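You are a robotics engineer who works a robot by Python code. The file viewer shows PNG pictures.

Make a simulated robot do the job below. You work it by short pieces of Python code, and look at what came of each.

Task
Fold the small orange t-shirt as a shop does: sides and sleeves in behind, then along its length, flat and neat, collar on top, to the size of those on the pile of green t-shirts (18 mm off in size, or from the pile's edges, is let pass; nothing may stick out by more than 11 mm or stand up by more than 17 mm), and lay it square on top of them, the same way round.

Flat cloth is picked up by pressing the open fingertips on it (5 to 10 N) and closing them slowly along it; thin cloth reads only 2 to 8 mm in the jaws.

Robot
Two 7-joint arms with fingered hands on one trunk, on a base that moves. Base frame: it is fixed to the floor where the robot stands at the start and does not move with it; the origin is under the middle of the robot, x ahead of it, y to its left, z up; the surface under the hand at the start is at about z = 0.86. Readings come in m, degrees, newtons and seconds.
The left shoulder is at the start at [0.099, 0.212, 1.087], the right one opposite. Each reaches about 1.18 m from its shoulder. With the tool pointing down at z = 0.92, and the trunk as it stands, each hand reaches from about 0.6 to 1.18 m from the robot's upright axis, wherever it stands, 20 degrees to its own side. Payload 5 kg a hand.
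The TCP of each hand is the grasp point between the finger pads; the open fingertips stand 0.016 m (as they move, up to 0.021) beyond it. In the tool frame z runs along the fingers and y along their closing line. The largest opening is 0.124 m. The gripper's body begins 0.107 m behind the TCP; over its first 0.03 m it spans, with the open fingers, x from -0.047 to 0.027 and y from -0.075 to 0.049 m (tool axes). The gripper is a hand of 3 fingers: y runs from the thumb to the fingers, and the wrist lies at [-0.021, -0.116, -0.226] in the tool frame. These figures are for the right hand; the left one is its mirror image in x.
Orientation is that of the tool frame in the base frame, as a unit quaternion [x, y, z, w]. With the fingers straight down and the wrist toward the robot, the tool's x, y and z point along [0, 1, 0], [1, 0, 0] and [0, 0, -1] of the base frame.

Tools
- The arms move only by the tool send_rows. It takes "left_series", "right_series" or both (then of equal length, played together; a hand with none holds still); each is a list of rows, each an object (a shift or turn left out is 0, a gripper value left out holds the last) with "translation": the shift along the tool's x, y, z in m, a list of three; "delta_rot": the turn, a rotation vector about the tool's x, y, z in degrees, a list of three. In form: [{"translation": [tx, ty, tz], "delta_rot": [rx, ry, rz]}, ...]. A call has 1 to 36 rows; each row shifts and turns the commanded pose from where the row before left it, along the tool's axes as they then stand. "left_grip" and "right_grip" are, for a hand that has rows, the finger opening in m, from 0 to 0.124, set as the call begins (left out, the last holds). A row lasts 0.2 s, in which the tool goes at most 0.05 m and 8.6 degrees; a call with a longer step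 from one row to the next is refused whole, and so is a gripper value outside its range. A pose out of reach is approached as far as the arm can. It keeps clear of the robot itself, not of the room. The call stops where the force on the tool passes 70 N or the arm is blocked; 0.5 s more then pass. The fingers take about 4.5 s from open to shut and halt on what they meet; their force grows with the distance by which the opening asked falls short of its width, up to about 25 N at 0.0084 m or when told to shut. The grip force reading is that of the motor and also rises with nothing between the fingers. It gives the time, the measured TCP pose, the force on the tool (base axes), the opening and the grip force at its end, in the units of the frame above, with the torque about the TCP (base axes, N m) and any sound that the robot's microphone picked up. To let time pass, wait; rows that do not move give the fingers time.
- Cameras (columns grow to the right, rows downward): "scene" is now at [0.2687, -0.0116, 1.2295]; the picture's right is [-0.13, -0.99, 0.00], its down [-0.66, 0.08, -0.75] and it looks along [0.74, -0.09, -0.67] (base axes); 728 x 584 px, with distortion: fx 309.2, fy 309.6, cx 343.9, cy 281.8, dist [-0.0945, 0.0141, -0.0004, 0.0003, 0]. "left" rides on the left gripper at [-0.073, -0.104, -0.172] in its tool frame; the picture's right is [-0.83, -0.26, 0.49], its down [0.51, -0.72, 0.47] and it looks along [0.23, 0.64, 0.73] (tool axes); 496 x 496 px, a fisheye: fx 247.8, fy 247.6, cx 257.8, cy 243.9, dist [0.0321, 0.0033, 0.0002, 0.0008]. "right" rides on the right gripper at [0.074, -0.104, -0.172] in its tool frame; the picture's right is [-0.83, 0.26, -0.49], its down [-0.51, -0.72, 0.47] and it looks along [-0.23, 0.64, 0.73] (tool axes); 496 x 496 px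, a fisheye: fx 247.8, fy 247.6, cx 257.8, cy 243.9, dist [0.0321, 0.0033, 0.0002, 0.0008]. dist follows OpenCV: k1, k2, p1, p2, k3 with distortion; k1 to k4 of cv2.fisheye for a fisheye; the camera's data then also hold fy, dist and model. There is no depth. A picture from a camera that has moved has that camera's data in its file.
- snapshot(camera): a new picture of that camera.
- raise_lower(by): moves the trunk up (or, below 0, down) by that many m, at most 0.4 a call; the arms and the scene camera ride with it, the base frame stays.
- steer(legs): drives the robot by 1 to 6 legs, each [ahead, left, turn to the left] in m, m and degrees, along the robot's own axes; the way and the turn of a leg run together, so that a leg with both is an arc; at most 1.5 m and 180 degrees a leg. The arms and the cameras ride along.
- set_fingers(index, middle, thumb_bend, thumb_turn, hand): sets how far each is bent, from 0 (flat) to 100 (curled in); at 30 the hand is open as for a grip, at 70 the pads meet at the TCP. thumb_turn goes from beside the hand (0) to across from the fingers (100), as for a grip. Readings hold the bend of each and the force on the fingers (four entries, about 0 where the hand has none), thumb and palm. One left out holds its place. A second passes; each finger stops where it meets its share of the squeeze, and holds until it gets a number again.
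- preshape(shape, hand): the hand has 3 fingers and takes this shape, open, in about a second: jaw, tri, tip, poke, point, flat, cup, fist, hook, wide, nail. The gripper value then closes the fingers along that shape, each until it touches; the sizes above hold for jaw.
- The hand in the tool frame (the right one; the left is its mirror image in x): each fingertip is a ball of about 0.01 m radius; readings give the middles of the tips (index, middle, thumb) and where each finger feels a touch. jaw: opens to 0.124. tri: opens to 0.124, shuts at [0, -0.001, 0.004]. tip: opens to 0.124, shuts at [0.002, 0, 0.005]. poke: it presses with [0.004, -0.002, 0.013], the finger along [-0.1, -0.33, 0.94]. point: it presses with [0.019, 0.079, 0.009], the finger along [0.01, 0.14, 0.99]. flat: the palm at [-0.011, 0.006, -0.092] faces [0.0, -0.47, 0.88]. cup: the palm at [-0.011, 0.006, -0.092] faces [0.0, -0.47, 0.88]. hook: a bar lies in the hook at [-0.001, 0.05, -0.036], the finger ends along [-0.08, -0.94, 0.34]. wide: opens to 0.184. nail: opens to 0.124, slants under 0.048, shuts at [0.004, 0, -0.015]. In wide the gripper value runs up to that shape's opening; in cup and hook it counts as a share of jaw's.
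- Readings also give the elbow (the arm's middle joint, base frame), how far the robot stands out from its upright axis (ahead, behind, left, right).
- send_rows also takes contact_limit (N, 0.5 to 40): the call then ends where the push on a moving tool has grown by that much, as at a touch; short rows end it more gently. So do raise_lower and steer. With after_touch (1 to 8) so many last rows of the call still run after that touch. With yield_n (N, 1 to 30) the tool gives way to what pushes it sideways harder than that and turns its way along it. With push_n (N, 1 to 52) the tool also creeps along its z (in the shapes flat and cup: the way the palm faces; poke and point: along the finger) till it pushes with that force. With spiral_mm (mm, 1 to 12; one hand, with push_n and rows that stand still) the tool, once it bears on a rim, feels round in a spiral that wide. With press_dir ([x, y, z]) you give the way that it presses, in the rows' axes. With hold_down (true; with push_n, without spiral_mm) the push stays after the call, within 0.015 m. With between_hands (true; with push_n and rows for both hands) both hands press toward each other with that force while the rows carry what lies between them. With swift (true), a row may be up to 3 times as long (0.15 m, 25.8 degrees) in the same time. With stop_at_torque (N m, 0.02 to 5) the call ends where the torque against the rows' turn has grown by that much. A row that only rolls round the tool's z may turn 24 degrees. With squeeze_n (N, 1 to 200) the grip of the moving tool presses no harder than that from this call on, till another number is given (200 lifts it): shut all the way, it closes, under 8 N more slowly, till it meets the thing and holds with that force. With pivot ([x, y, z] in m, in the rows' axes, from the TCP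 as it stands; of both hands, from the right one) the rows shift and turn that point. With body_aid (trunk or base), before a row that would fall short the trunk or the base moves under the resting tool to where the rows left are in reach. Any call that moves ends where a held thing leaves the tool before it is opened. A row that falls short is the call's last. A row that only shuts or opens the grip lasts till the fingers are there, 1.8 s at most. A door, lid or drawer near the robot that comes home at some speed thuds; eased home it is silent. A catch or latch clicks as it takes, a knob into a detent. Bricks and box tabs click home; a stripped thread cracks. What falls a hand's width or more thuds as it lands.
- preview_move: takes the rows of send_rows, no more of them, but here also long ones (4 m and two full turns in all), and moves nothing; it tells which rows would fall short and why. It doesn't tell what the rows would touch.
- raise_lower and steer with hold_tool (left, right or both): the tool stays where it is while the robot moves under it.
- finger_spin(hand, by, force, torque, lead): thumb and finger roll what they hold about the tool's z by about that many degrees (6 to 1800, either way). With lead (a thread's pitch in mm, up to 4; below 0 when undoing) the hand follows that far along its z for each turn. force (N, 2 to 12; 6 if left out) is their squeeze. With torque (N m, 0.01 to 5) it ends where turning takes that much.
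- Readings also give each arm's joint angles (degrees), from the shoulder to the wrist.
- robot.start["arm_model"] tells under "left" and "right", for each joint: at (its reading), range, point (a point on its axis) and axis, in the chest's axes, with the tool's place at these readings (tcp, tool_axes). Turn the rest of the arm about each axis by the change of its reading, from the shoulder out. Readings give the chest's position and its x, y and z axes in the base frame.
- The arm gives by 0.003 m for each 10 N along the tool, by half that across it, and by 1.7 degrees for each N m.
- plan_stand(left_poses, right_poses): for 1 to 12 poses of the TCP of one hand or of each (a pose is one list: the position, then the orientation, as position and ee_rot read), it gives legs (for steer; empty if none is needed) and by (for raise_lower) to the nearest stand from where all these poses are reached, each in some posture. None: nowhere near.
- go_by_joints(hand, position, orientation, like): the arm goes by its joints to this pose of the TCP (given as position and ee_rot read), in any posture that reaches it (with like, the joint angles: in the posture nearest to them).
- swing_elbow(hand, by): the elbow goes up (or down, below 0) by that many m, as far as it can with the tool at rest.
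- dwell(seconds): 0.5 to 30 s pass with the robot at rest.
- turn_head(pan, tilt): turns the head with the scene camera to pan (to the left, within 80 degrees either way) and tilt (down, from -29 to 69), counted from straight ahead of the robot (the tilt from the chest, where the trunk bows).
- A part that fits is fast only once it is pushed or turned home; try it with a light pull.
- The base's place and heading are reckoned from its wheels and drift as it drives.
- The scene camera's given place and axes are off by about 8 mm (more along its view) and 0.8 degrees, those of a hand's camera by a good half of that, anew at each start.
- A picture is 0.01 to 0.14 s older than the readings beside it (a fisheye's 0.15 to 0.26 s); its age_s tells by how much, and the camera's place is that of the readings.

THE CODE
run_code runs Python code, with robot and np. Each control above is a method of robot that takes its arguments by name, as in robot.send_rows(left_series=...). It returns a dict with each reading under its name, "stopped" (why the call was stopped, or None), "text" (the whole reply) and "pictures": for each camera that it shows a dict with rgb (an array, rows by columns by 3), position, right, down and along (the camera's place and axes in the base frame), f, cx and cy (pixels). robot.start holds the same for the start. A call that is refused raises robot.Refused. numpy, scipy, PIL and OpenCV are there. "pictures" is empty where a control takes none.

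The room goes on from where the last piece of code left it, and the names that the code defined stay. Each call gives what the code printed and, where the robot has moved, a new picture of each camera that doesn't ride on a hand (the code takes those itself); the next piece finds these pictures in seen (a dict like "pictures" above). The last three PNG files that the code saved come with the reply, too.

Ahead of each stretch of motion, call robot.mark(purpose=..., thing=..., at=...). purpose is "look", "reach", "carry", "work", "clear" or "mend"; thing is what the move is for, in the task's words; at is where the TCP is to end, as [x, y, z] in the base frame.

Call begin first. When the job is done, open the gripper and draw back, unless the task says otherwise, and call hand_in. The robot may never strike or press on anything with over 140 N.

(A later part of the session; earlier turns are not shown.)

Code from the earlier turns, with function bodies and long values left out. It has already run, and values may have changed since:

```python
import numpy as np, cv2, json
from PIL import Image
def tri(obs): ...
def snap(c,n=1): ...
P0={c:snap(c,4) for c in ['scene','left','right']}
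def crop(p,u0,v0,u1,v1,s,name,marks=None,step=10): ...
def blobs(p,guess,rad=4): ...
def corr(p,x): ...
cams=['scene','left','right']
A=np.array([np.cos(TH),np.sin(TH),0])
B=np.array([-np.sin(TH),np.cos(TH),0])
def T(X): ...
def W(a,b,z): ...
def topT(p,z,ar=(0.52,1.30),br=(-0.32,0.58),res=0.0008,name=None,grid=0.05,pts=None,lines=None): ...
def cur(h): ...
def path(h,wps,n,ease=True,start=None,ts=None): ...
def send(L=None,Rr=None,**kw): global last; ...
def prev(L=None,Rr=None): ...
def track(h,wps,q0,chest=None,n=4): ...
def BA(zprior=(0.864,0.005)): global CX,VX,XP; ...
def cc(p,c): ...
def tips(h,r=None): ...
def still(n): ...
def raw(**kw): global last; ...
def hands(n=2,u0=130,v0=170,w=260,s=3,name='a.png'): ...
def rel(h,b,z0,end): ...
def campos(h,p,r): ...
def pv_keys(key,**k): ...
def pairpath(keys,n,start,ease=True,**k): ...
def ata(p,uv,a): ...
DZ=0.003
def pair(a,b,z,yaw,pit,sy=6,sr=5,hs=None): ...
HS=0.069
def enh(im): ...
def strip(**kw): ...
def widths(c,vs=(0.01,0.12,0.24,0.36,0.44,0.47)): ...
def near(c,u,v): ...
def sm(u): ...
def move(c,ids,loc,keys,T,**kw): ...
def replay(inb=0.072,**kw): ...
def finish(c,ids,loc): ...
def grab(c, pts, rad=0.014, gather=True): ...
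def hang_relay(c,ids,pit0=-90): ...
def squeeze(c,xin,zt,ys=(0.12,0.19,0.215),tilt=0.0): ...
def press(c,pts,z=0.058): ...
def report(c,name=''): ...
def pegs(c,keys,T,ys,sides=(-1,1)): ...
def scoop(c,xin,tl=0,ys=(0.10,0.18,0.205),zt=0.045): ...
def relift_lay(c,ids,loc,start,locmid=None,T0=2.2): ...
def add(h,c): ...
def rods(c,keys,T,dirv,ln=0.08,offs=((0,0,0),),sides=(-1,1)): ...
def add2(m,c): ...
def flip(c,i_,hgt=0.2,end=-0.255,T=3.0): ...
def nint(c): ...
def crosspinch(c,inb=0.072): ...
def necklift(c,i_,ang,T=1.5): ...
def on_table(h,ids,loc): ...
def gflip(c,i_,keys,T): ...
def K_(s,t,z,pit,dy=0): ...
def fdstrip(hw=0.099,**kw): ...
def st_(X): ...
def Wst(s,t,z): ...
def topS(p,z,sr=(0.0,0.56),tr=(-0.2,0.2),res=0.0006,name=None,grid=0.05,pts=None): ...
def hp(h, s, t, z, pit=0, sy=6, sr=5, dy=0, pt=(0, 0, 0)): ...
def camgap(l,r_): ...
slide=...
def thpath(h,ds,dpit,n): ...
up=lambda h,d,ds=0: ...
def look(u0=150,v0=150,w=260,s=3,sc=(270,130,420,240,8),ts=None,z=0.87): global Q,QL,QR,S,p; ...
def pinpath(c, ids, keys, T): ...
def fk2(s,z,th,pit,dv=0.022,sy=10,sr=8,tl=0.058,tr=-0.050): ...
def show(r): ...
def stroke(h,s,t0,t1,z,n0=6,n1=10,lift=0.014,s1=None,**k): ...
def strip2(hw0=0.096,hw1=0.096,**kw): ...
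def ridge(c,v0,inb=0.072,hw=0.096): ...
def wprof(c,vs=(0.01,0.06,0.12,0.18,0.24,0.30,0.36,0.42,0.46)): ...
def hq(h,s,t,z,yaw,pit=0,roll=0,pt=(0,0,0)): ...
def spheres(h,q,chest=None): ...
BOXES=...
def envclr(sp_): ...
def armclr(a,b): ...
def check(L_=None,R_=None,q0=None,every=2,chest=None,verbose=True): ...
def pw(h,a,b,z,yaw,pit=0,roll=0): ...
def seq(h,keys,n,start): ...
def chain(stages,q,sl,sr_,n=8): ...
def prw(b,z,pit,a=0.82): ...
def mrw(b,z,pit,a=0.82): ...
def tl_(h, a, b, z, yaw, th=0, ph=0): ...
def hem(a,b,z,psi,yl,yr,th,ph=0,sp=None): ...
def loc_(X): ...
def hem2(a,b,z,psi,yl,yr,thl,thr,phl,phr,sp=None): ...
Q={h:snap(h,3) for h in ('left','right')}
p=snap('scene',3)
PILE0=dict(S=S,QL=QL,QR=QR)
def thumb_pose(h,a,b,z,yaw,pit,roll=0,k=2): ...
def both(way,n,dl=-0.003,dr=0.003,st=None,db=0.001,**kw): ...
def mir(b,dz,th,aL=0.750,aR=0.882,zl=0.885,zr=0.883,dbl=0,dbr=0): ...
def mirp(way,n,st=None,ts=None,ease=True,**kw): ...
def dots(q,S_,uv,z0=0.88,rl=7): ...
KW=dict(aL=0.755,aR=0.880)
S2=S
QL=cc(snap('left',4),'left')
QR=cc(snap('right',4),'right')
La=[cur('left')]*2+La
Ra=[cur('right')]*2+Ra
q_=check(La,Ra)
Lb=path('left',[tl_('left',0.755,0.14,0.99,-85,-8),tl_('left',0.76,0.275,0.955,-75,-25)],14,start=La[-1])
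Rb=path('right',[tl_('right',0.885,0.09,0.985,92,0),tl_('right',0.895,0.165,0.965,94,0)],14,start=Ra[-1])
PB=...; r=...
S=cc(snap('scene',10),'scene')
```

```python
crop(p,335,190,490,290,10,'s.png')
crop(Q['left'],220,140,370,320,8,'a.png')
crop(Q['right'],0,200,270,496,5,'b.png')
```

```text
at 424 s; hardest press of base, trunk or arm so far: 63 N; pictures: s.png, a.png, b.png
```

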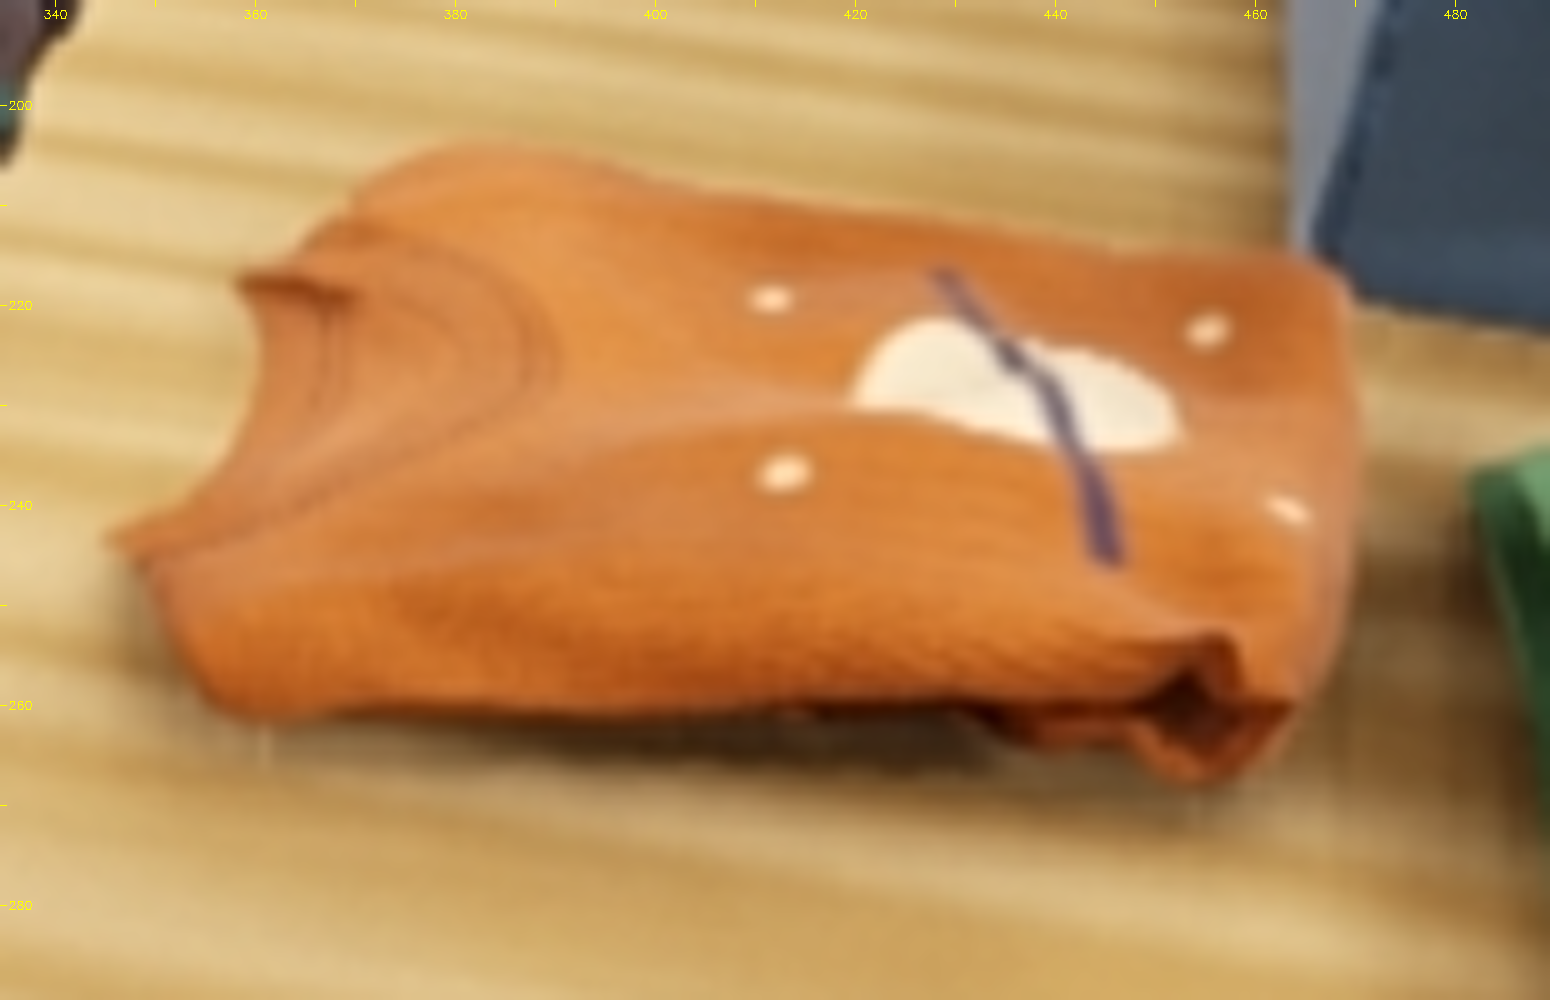

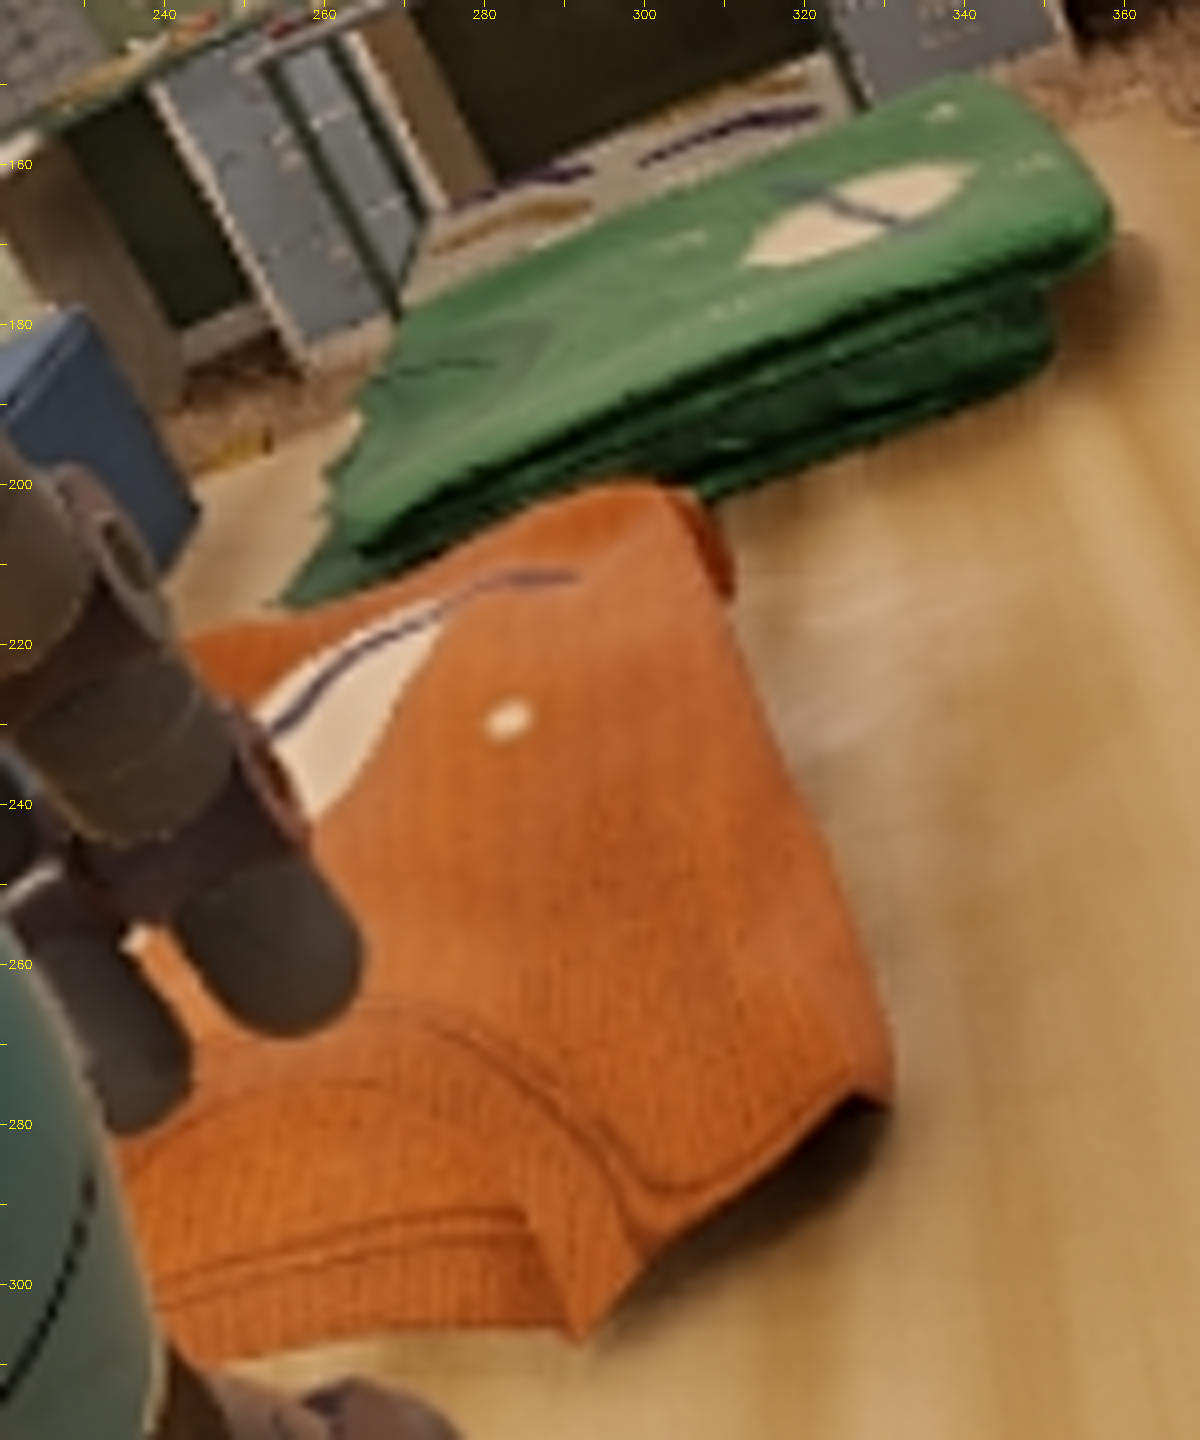

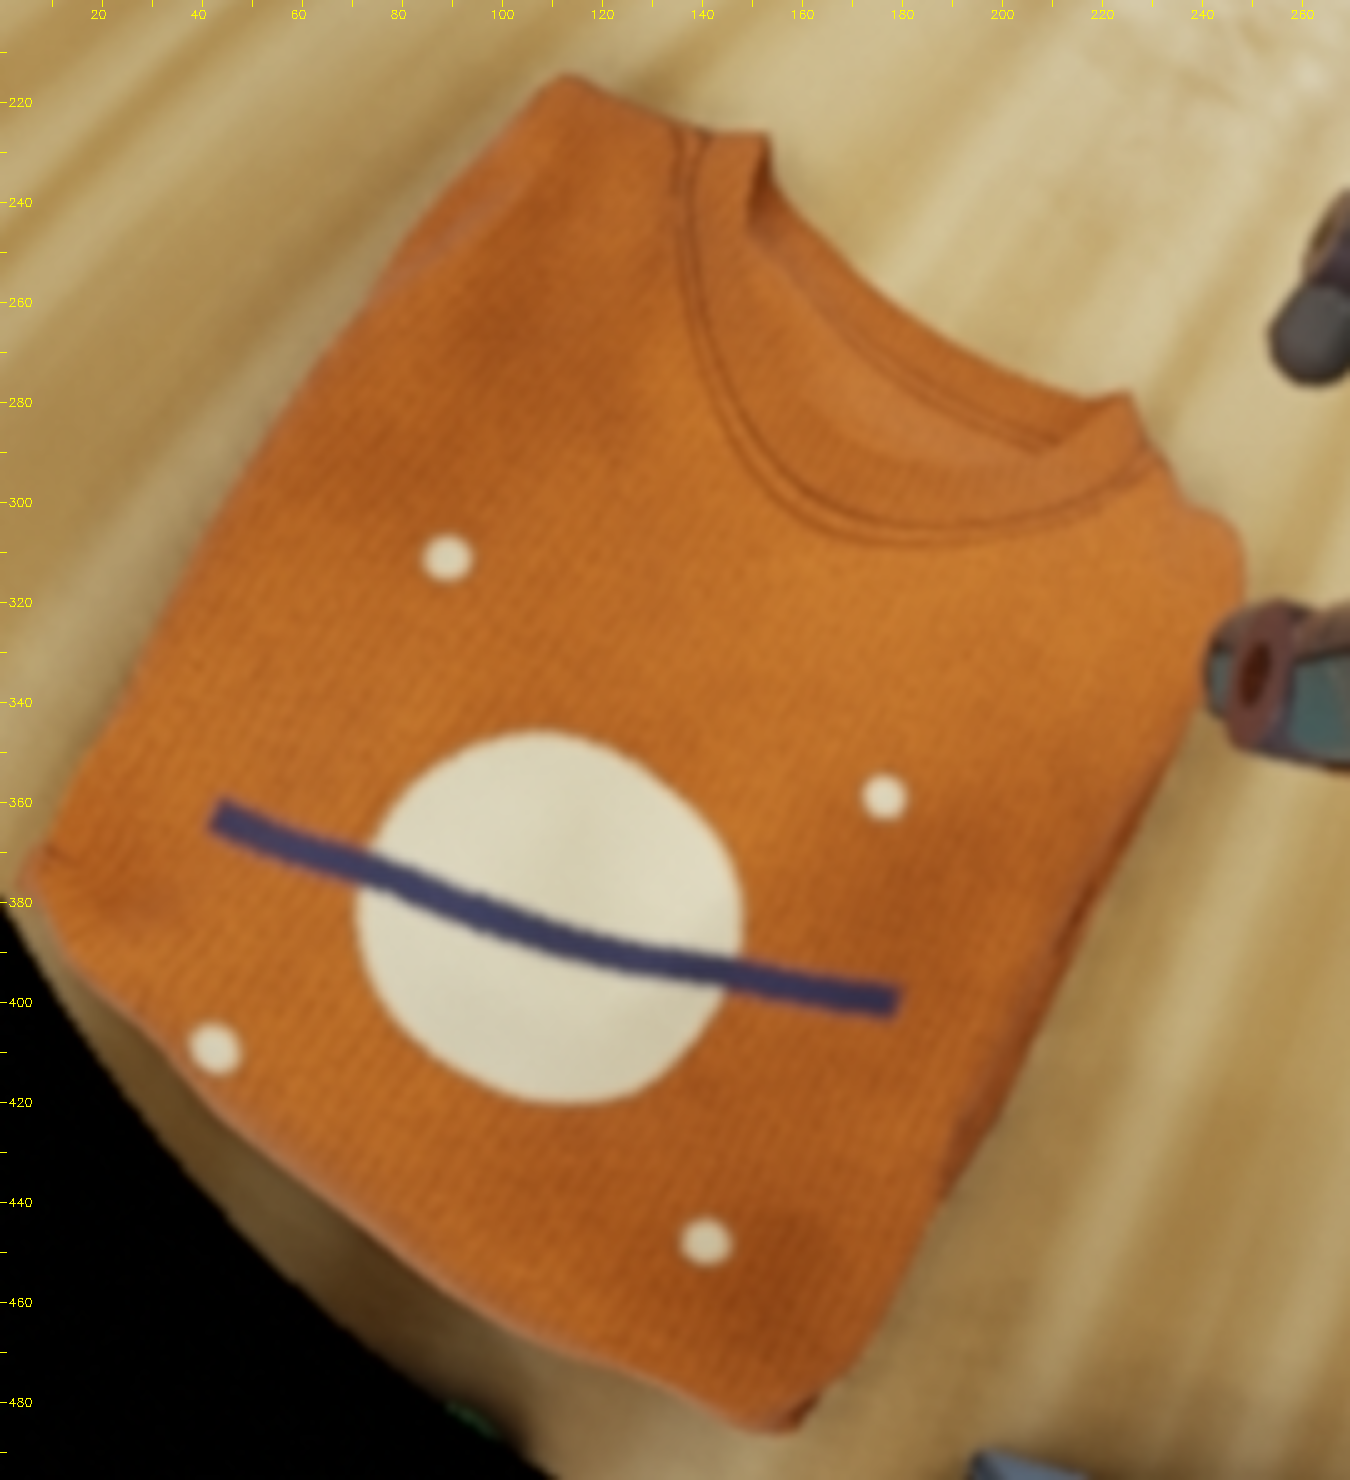

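```python
sd=blobs(S,[(412.7,236.7),(411.6,219.3),(455.2,222.5),(463,240.4)],3)
rd=blobs(QR,[(89,311),(176.5,359),(141,448),(42.5,409)],8)
for s_,r_ in zip(sd,rd):
    X,e=tri([(S,s_),(QR,r_)]); print(T(X).round(4),e)
for nm,obs in dict(barN=[(S,(445,245.5)),(QR,(42.5,362.5)),(QL,(292,211.7))],barF=[(S,(428.5,216.5)),(QR,(179,400))],neckN=[(S,(345,243.5)),(QR,(153,226)),(QL,(292,307))],neckF=[(S,(358,217.5)),(QR,(225.5,278))],dot=[(S,sd[0]),(QR,rd[0]),(QL,(283,229.5))],shN=[(S,(360,261.5)),(QR,(112.5,214.5)),(QL,(331,277))]).items():
    X,e=tri(obs); print(nm,T(X).round(4),e)
```

```text
[0.7747 0.088  0.9008] [array([-0.7, -0.2]), array([-1. ,  1.3])]
[0.8677 0.0969 0.8867] [array([-0.6, -0.2]), array([-0.8,  1.2])]
[0.8744 0.0035 0.8894] [array([-0.6, -0. ]), array([-0.6,  1.2])]
[ 0.7861 -0.0079  0.9017] [array([-0.7,  0. ]), array([-0.9,  1.3])]
barN [0.7656 0.0258 0.8976] [array([-0.5, -0. ]), array([0. , 1.1]), array([ 0.2, -0.3])]
barF [0.8873 0.0615 0.8888] [array([-0.5, -0.1]), array([-0.6,  1.1])]
neckN [0.7652 0.2213 0.8697] [array([-0.7, -0.8]), array([-0.9,  1.2]), array([0.5, 0.2])]
neckF [0.8786 0.2194 0.8678] [array([-0.4, -0.4]), array([-0.6,  0.8])]
dot [0.7751 0.0879 0.9013] [array([-0.7, -0.6]), array([-0.7,  1.5]), array([0.5, 0.1])]
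shN [0.7166 0.1885 0.8714] [array([-5.5, -3.3]), array([-6.9,  7.4]), array([-0.4, -0.5])]
at 424 s; hardest press of base, trunk or arm so far: 63 N; pictures: none, as the robot has not moved
```

```python
print(type(PILE0),type(P0), [k for k in (PILE0.keys() if isinstance(PILE0,dict) else [])],[k for k in (P0.keys() if isinstance(P0,dict) else [])])
print(BOXES)
def asS(q):
    if 'scene' in q: q=q['scene']
    return q
for q in (PILE0,P0): print(np.round(asS(q)['position'],4),np.round(asS(q)['along'],4))
print(np.round(S['position'],4),np.round(S['along'],4),np.round(p['position'],4),np.round(p['along'],4))
```

```text
<class 'dict'> <class 'dict'> ['S', 'QL', 'QR'] ['scene', 'left', 'right']
{'table': ((0.55, 1.26), (-0.27, 0.518), 0.8645), 'pile': ((0.61, 0.86), (-0.255, -0.03), 0.902), 'box': ((0.94, 1.16), (-0.26, -0.02), 0.955), 'handle': ((0.98, 1.12), (-0.25, -0.18), 1.0)}
Traceback (most recent call last):
  File "code193", line 6, in <module>
    for q in (PILE0,P0): print(np.round(asS(q)['position'],4),np.round(asS(q)['along'],4))
                                        ~~~~~~^^^^^^^^^^^^
KeyError: 'position'
at 424 s; hardest press of base, trunk or arm so far: 63 N; pictures: none, as the robot has not moved
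```

```python
S0=cc(P0['scene'],'scene'); S1=PILE0['S']
for q in (S0,S1,S): print(np.round(q['position'],4),np.round(q['along'],4))
ims=[topT(q,0.90,(0.57,0.92),(-0.30,0.0),0.0005,None,grid=0.02) for q in (S0,S1,S)]
Image.fromarray(np.hstack(ims)).save('t.png')
def reg(q0,q1,z=0.90,ar=(0.57,0.92),br=(-0.30,0.0),res=0.0005,box=((0.635,0.845),(-0.225,-0.06)),init=(0,0)):
    g=[cv2.cvtColor(topT(q,z,ar,br,res,None,grid=0),cv2.COLOR_RGB2GRAY).astype(np.float32) for q in (q0,q1)]
    r0,r1=[int((ar[1]-a)/res) for a in box[0][::-1]]; c0,c1=[int((br[1]-b)/res) for b in box[1][::-1]]
    tpl=g[0][r0:r1,c0:c1]; M=np.array([[1,0,c0-init[1]/res],[0,1,r0-init[0]/res]],np.float32)
    cc_,M=cv2.findTransformECC(tpl,g[1],M,cv2.MOTION_EUCLIDEAN,(3,200,1e-6),None,9)
    c=np.array([(c1-c0)/2,(r1-r0)/2,1]); n=M@c; d=n-(c[:2]+[c0,r0])
    return round(cc_,3),(-d[::-1]*res).round(4),round(-np.degrees(np.arctan2(M[1,0],M[0,0])),2)
print(reg(S0,S,init=(-0.014,-0.019)),reg(S0,S1,init=(0,0)))
```

```text
[ 0.2662 -0.0148  1.2258] [ 0.7478 -0.0972 -0.6567]
[ 0.2667 -0.0148  1.2239] [ 0.7478 -0.0972 -0.6567]
[ 0.2661 -0.015   1.2252] [ 0.7479 -0.0971 -0.6565]
(0.988, array([-0.0135, -0.0181]), np.float32(0.83)) (0.959, array([-0.0075, -0.0002]), np.float32(4.01))
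at 424 s; hardest press of base, trunk or arm so far: 63 N; pictures: t.png
```

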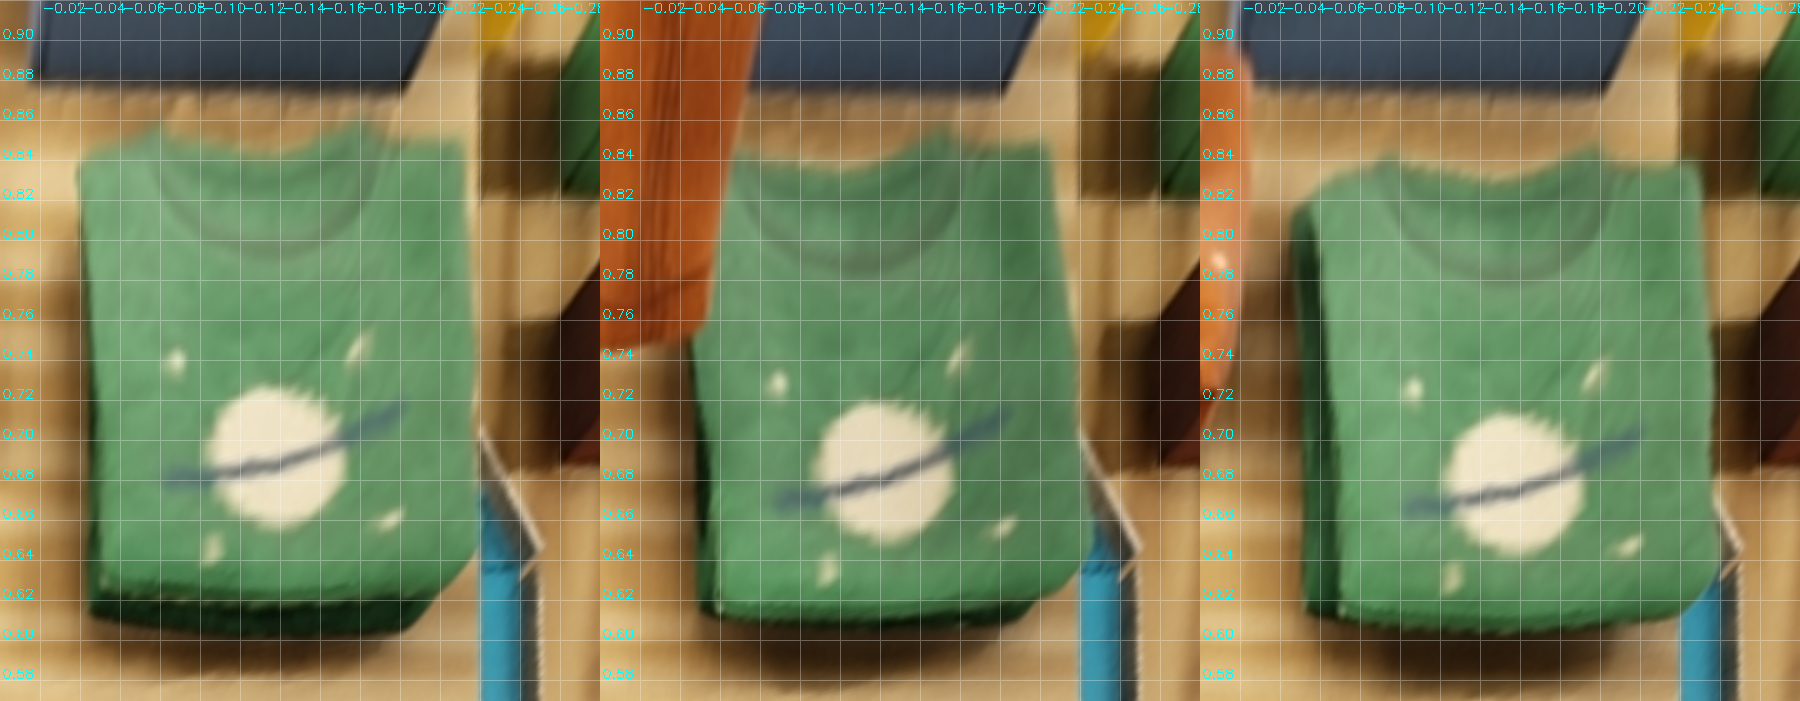

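```python
for yaw in (90,75,60):
    R_=path('right',[pw('right',0.83,0.03,0.985,yaw+ (94-yaw)*0.5),pw('right',0.735,-0.14,0.965,yaw),pw('right',0.725,-0.155,0.93,yaw)],14)
    check(None,R_); prev(None,R_)
```

```text
check {'arm': (0.093, 'hand-hand', 0), 'left': (0.113, 'thumb-table', 0), 'right': (0.072, 'thumb-pile', 13)} ikerr 0.0 q [114.0, 28.0, -65.0, 74.0, 127.0, -73.0, -55.0] [125.0, 85.0, -80.0, 110.0, 118.0, -71.0, -45.0]
every row is in reach
right fingertips at the last pose, as now bent (base frame): [[0.615, -0.384, 0.922], [0.638, -0.394, 0.922], [0.6, -0.446, 0.923]]
check {'arm': (0.094, 'hand-hand', 0), 'left': (0.113, 'thumb-table', 0), 'right': (0.072, 'thumb-pile', 13)} ikerr 0.0 q [114.0, 28.0, -65.0, 74.0, 127.0, -73.0, -55.0] [127.0, 88.0, -82.0, 114.0, 110.0, -64.0, -29.0]
every row is in reach
right fingertips at the last pose, as now bent (base frame): [[0.623, -0.387, 0.922], [0.643, -0.402, 0.922], [0.592, -0.442, 0.923]]
check {'arm': (0.094, 'hand-hand', 0), 'left': (0.113, 'thumb-table', 0), 'right': (0.072, 'thumb-pile', 13)} ikerr 0.0 q [114.0, 28.0, -65.0, 74.0, 127.0, -73.0, -55.0] [129.0, 90.0, -84.0, 119.0, 100.0, -61.0, -9.0]
every row is in reach
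right fingertips at the last pose, as now bent (base frame): [[0.631, -0.391, 0.922], [0.646, -0.411, 0.922], [0.587, -0.436, 0.924]]
at 424 s; hardest press of base, trunk or arm so far: 63 N; pictures: scene
```

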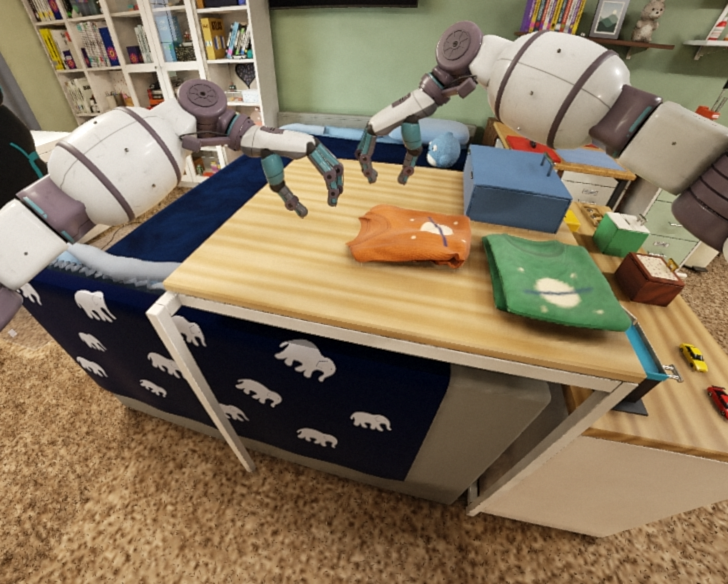

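```python
robot.mark(purpose='mend',thing='top green t-shirt',at=[float(v) for v in W(0.735,-0.14,0.912)])
yaw=84
R_=path('right',[pw('right',0.83,0.03,0.98,89),pw('right',0.74,-0.135,0.962,yaw),pw('right',0.725,-0.155,0.932,yaw)],14)
send(None,R_,right_grip=0.08)
print(T(tips('right')).round(4) if False else np.array([T(x) for x in tips('right')]).round(4))
look(0,100,396,2,sc=(330,150,660,350,4))
```

```text
t 427.5 stopped None
left T [0.7611 0.2748 0.9539] z [ 0.   -0.42 -0.91] y [ 0.26 -0.88  0.41] F [ 0.3  0.1 -0.1] gap 0.0432 gf 0.0 ff [0.0, 0.1, 0.1, 0.0, 0.0, 0.0]
right T [ 0.7243 -0.1546  0.9297] z [-0. -0. -1.] y [ 0.1   0.99 -0.  ] F [ 0.1  0.5 -0.3] gap 0.079 gf 0.0 ff [0.0, 0.1, 0.0, 0.1, 0.1, 0.0]
  elbows [0.333 0.581 1.006] [ 0.416 -0.571  1.09 ] j [114.0, 28.0, -65.0, 74.0, 127.0, -73.0, -55.0] [125.0, 86.0, -80.0, 112.0, 116.0, -69.0, -39.0]
[[ 0.7206 -0.1045  0.9239]
 [ 0.745  -0.1059  0.9245]
 [ 0.7189 -0.2046  0.9253]]
at 428 s; hardest press of base, trunk or arm so far: 63 N; pictures: scene, a.png, s.png
```

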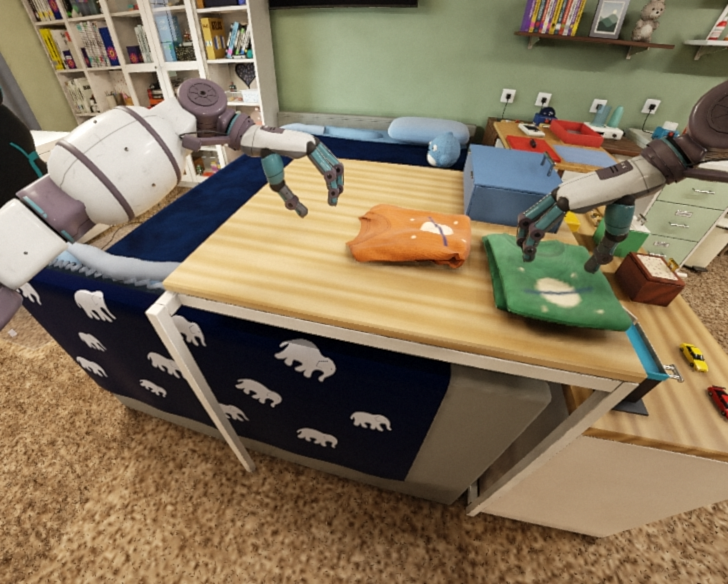

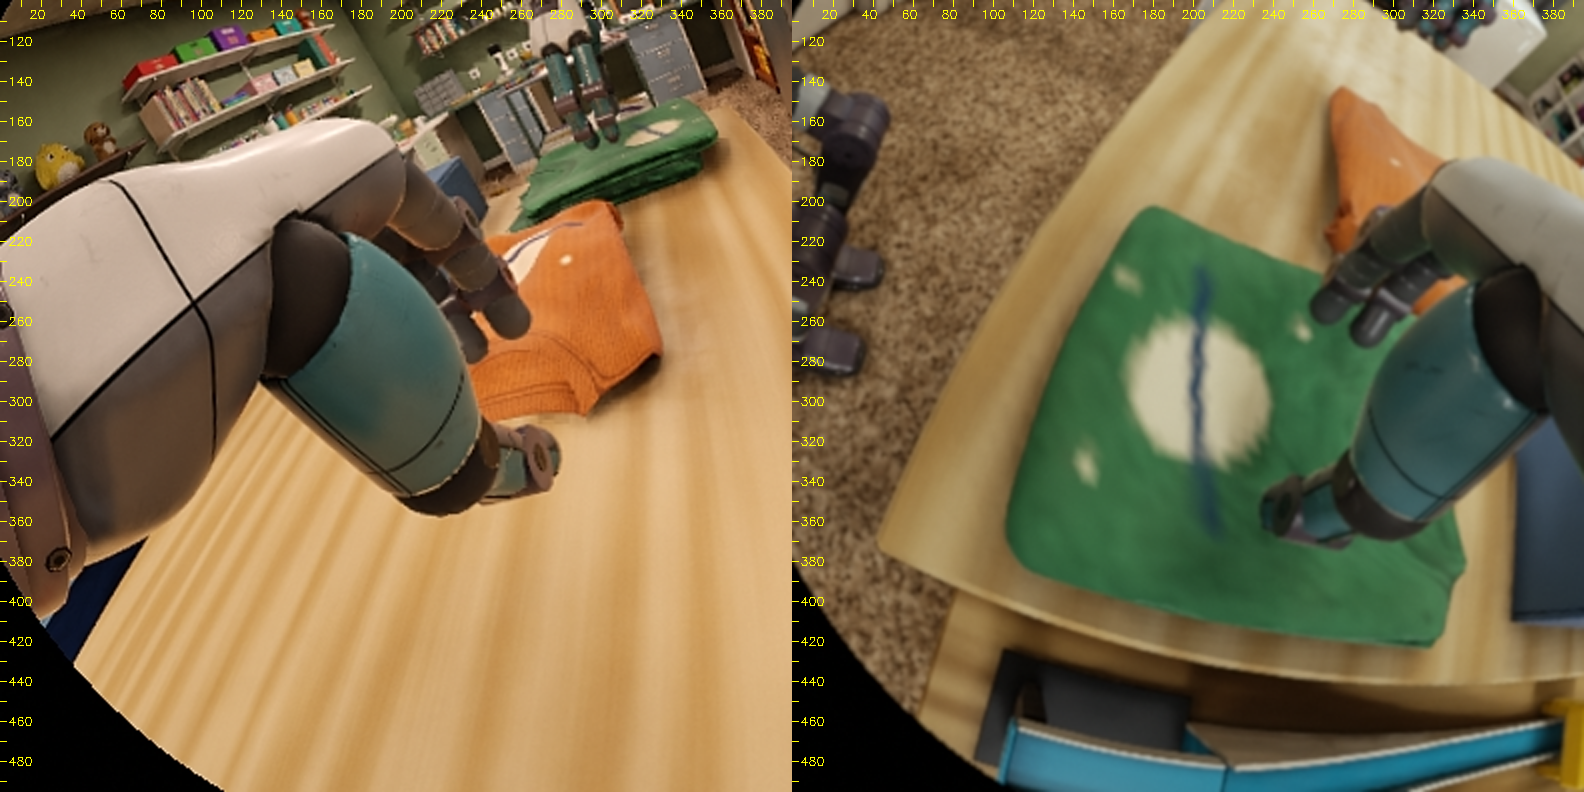

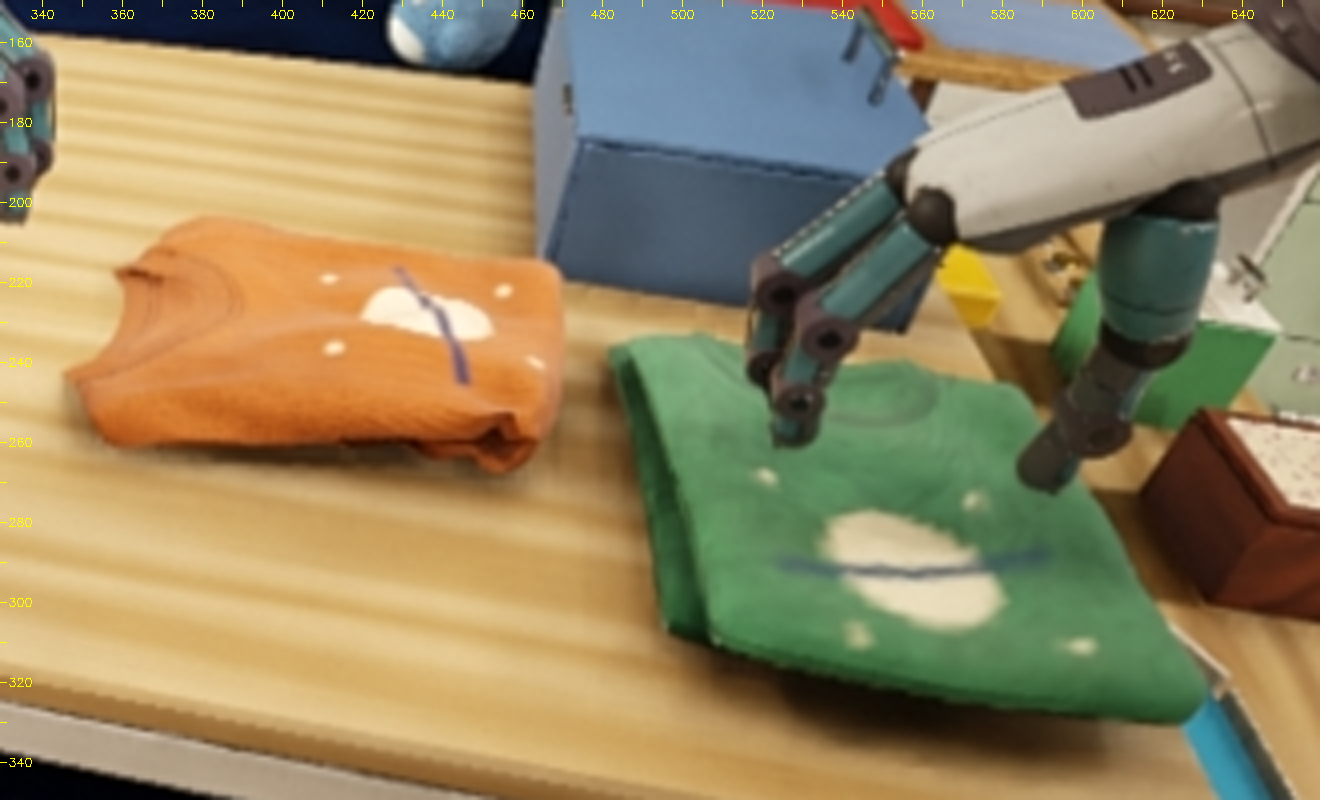

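```python
PG=dict(S=S,QL=QL,QR=QR)
raw(right_series=[{'translation':[0,0,0.004]}]*8,contact_limit=1.5)
print(np.array([T(x) for x in tips('right')]).round(4))
```

```text
t 429.1 stopped stopped in row 5 (right hand): the force on the tool changed by as much as was asked; the commanded pose now lies on the row's line, as far along as the tool got
left T [0.7612 0.2749 0.9537] z [ 0.   -0.42 -0.91] y [ 0.26 -0.88  0.41] F [0.1 0.4 0.3] gap 0.0432 gf 0.1 ff [0.1, 0.0, 0.0, 0.0, 0.0, 0.0]
right T [ 0.7243 -0.154   0.9151] z [-0. -0. -1.] y [ 0.1   0.99 -0.  ] F [ 0.2  0.4 -0.5] gap 0.079 gf 0.1 ff [0.0, 0.1, 0.1, 0.0, 0.0, 0.0]
  elbows [0.333 0.581 1.006] [ 0.414 -0.573  1.088] j [114.0, 28.0, -65.0, 74.0, 127.0, -73.0, -55.0] [123.0, 86.0, -80.0, 112.0, 115.0, -67.0, -39.0]
[[ 0.7208 -0.1034  0.9102]
 [ 0.745  -0.1053  0.9099]
 [ 0.7188 -0.204   0.9106]]
at 429 s; hardest press of base, trunk or arm so far: 63 N; pictures: scene
```

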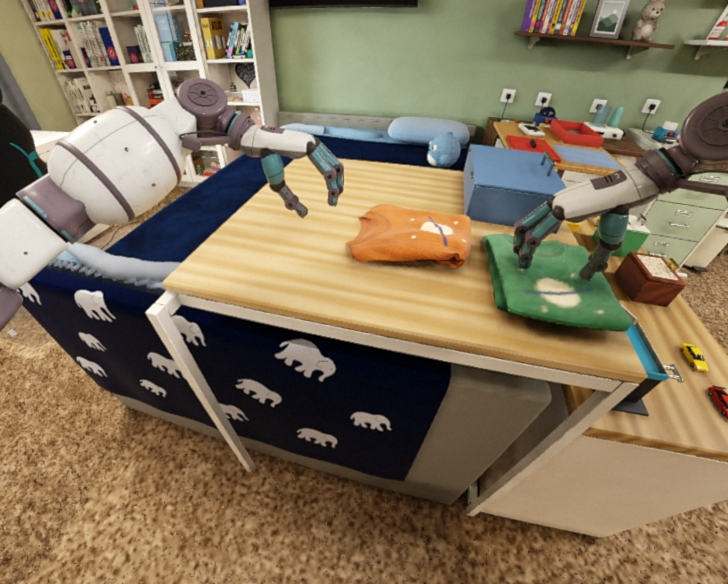

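```python
raw(right_series=slide('right',0.013*A+0.015*B,7,pre=4)+still(1),push_n=3)
print(np.array([T(x) for x in tips('right')]).round(4))
look(0,100,396,2,sc=(450,200,660,350,6))
print(reg(S0,S,init=(0,0),box=((0.635,0.72),(-0.225,-0.06))))
Image.fromarray(np.hstack([topT(q,0.90,(0.57,0.92),(-0.30,0.0),0.0005,None,grid=0.02) for q in (S0,S)])).save('t.png')
```

```text
t 431.9 stopped None
left T [0.7609 0.2747 0.9541] z [ 0.   -0.42 -0.91] y [ 0.26 -0.88  0.41] F [ 0.1  0.2 -0.1] gap 0.0432 gf 0.1 ff [0.0, 0.0, 0.0, 0.1, 0.0, 0.0]
right T [ 0.7367 -0.1398  0.9121] z [-0. -0. -1.] y [ 0.1   0.99 -0.  ] F [ 0.4 -0.2  1.8] gap 0.0806 gf 0.1 ff [0.3, 1.8, 0.0, 0.1, 0.0, 0.1]
  elbows [0.333 0.581 1.006] [ 0.431 -0.563  1.086] j [114.0, 28.0, -65.0, 74.0, 127.0, -73.0, -55.0] [122.0, 84.0, -79.0, 110.0, 114.0, -67.0, -39.0]
[[ 0.7332 -0.0893  0.9073]
 [ 0.7574 -0.091   0.907 ]
 [ 0.7306 -0.1904  0.9083]]
(0.983, array([-0.0157, -0.0163]), np.float32(1.32))
at 432 s; hardest press of base, trunk or arm so far: 63 N; pictures: scene, a.png, s.png, t.png
```

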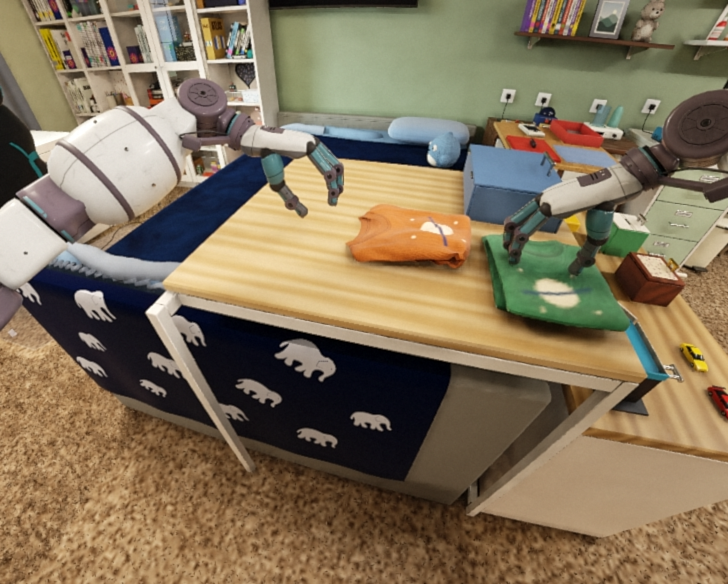

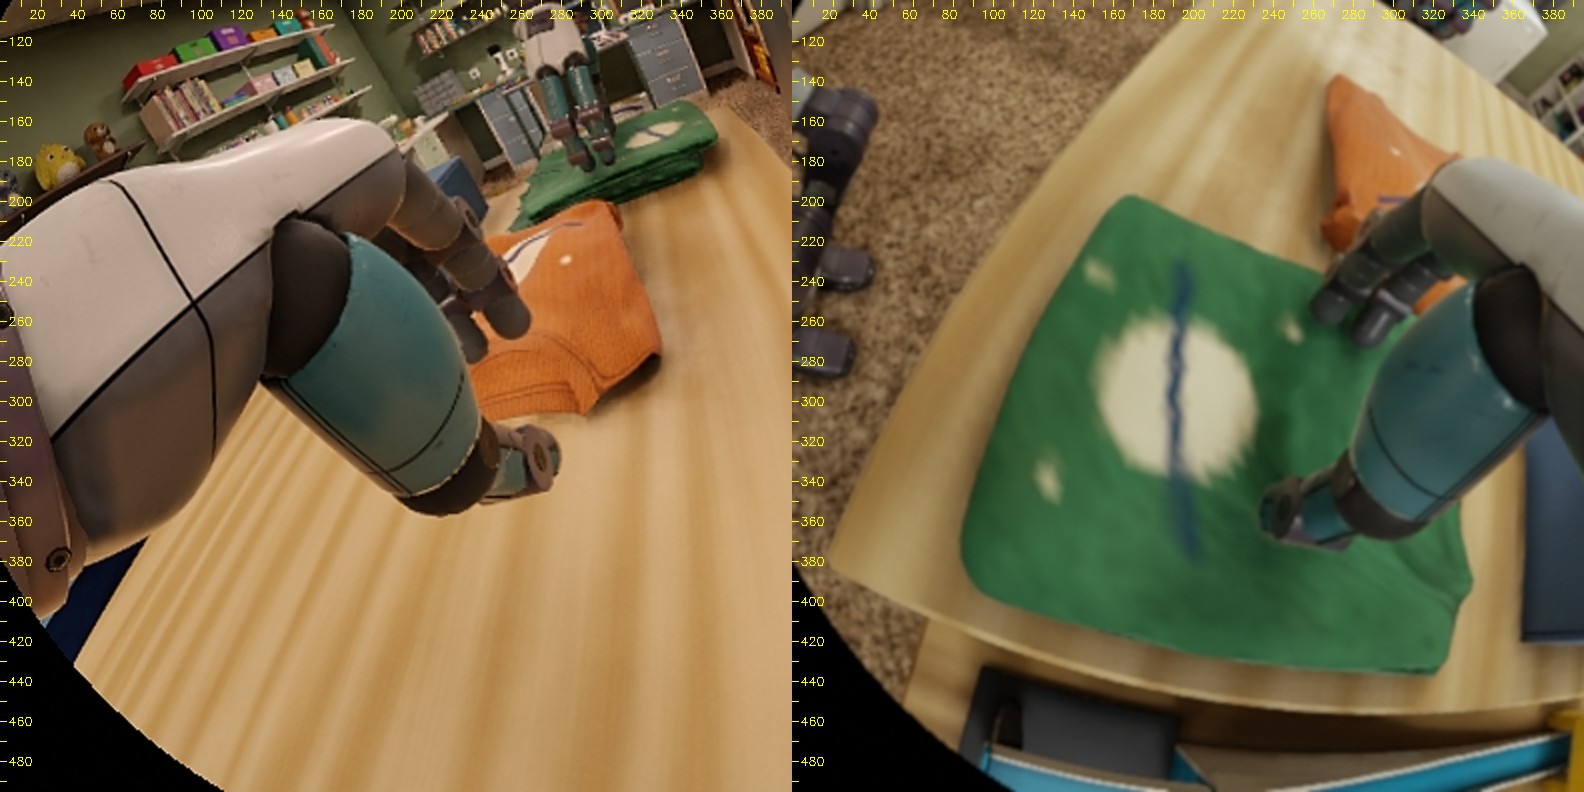

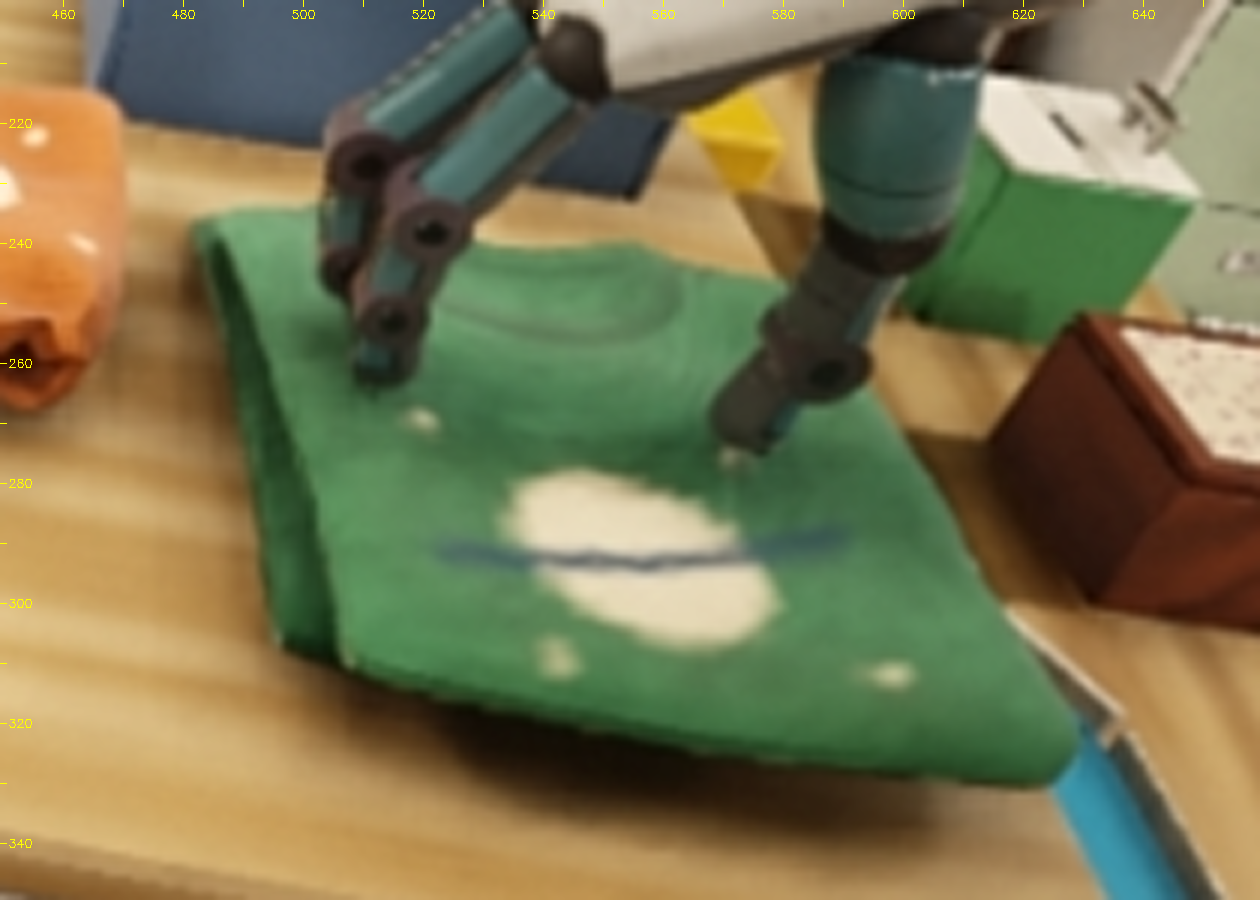

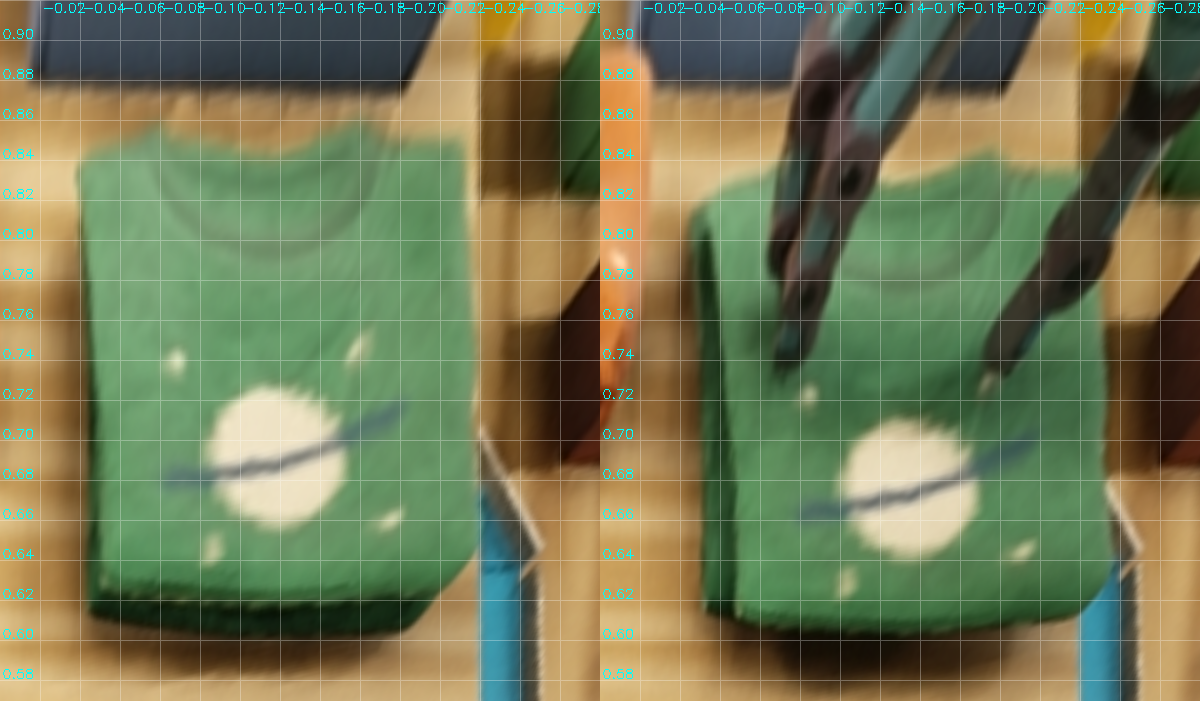

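```python
pts=np.array([T(x) for x in tips('right')])
Image.fromarray(np.hstack([topT(q,0.888,(0.56,0.92),(-0.31,0.0),0.0005,None,grid=0.02,pts=pts) for q in (Q['right'],PG['QR'],S)])).save('t.png')
for yaw in (137,):
    R_=path('right',[pw('right',0.73,-0.146,0.94,88),pw('right',0.66,-0.215,0.935,yaw-8),pw('right',0.642,-0.228,0.90,yaw)],14)
    check(None,R_); prev(None,R_)
```

```text
check {'arm': (0.338, 'hand-hand', 0), 'left': (0.113, 'thumb-table', 0), 'right': (0.042, 'thumb-pile', 13)} ikerr 0.0 q [114.0, 28.0, -65.0, 74.0, 127.0, -73.0, -55.0] [121.0, 87.0, -80.0, 110.0, 129.0, -95.0, -89.0]
every row is in reach
right fingertips at the last pose, as now bent (base frame): [[0.479, -0.411, 0.89], [0.502, -0.401, 0.89], [0.529, -0.5, 0.891]]
at 432 s; hardest press of base, trunk or arm so far: 63 N; pictures: scene, t.png
```

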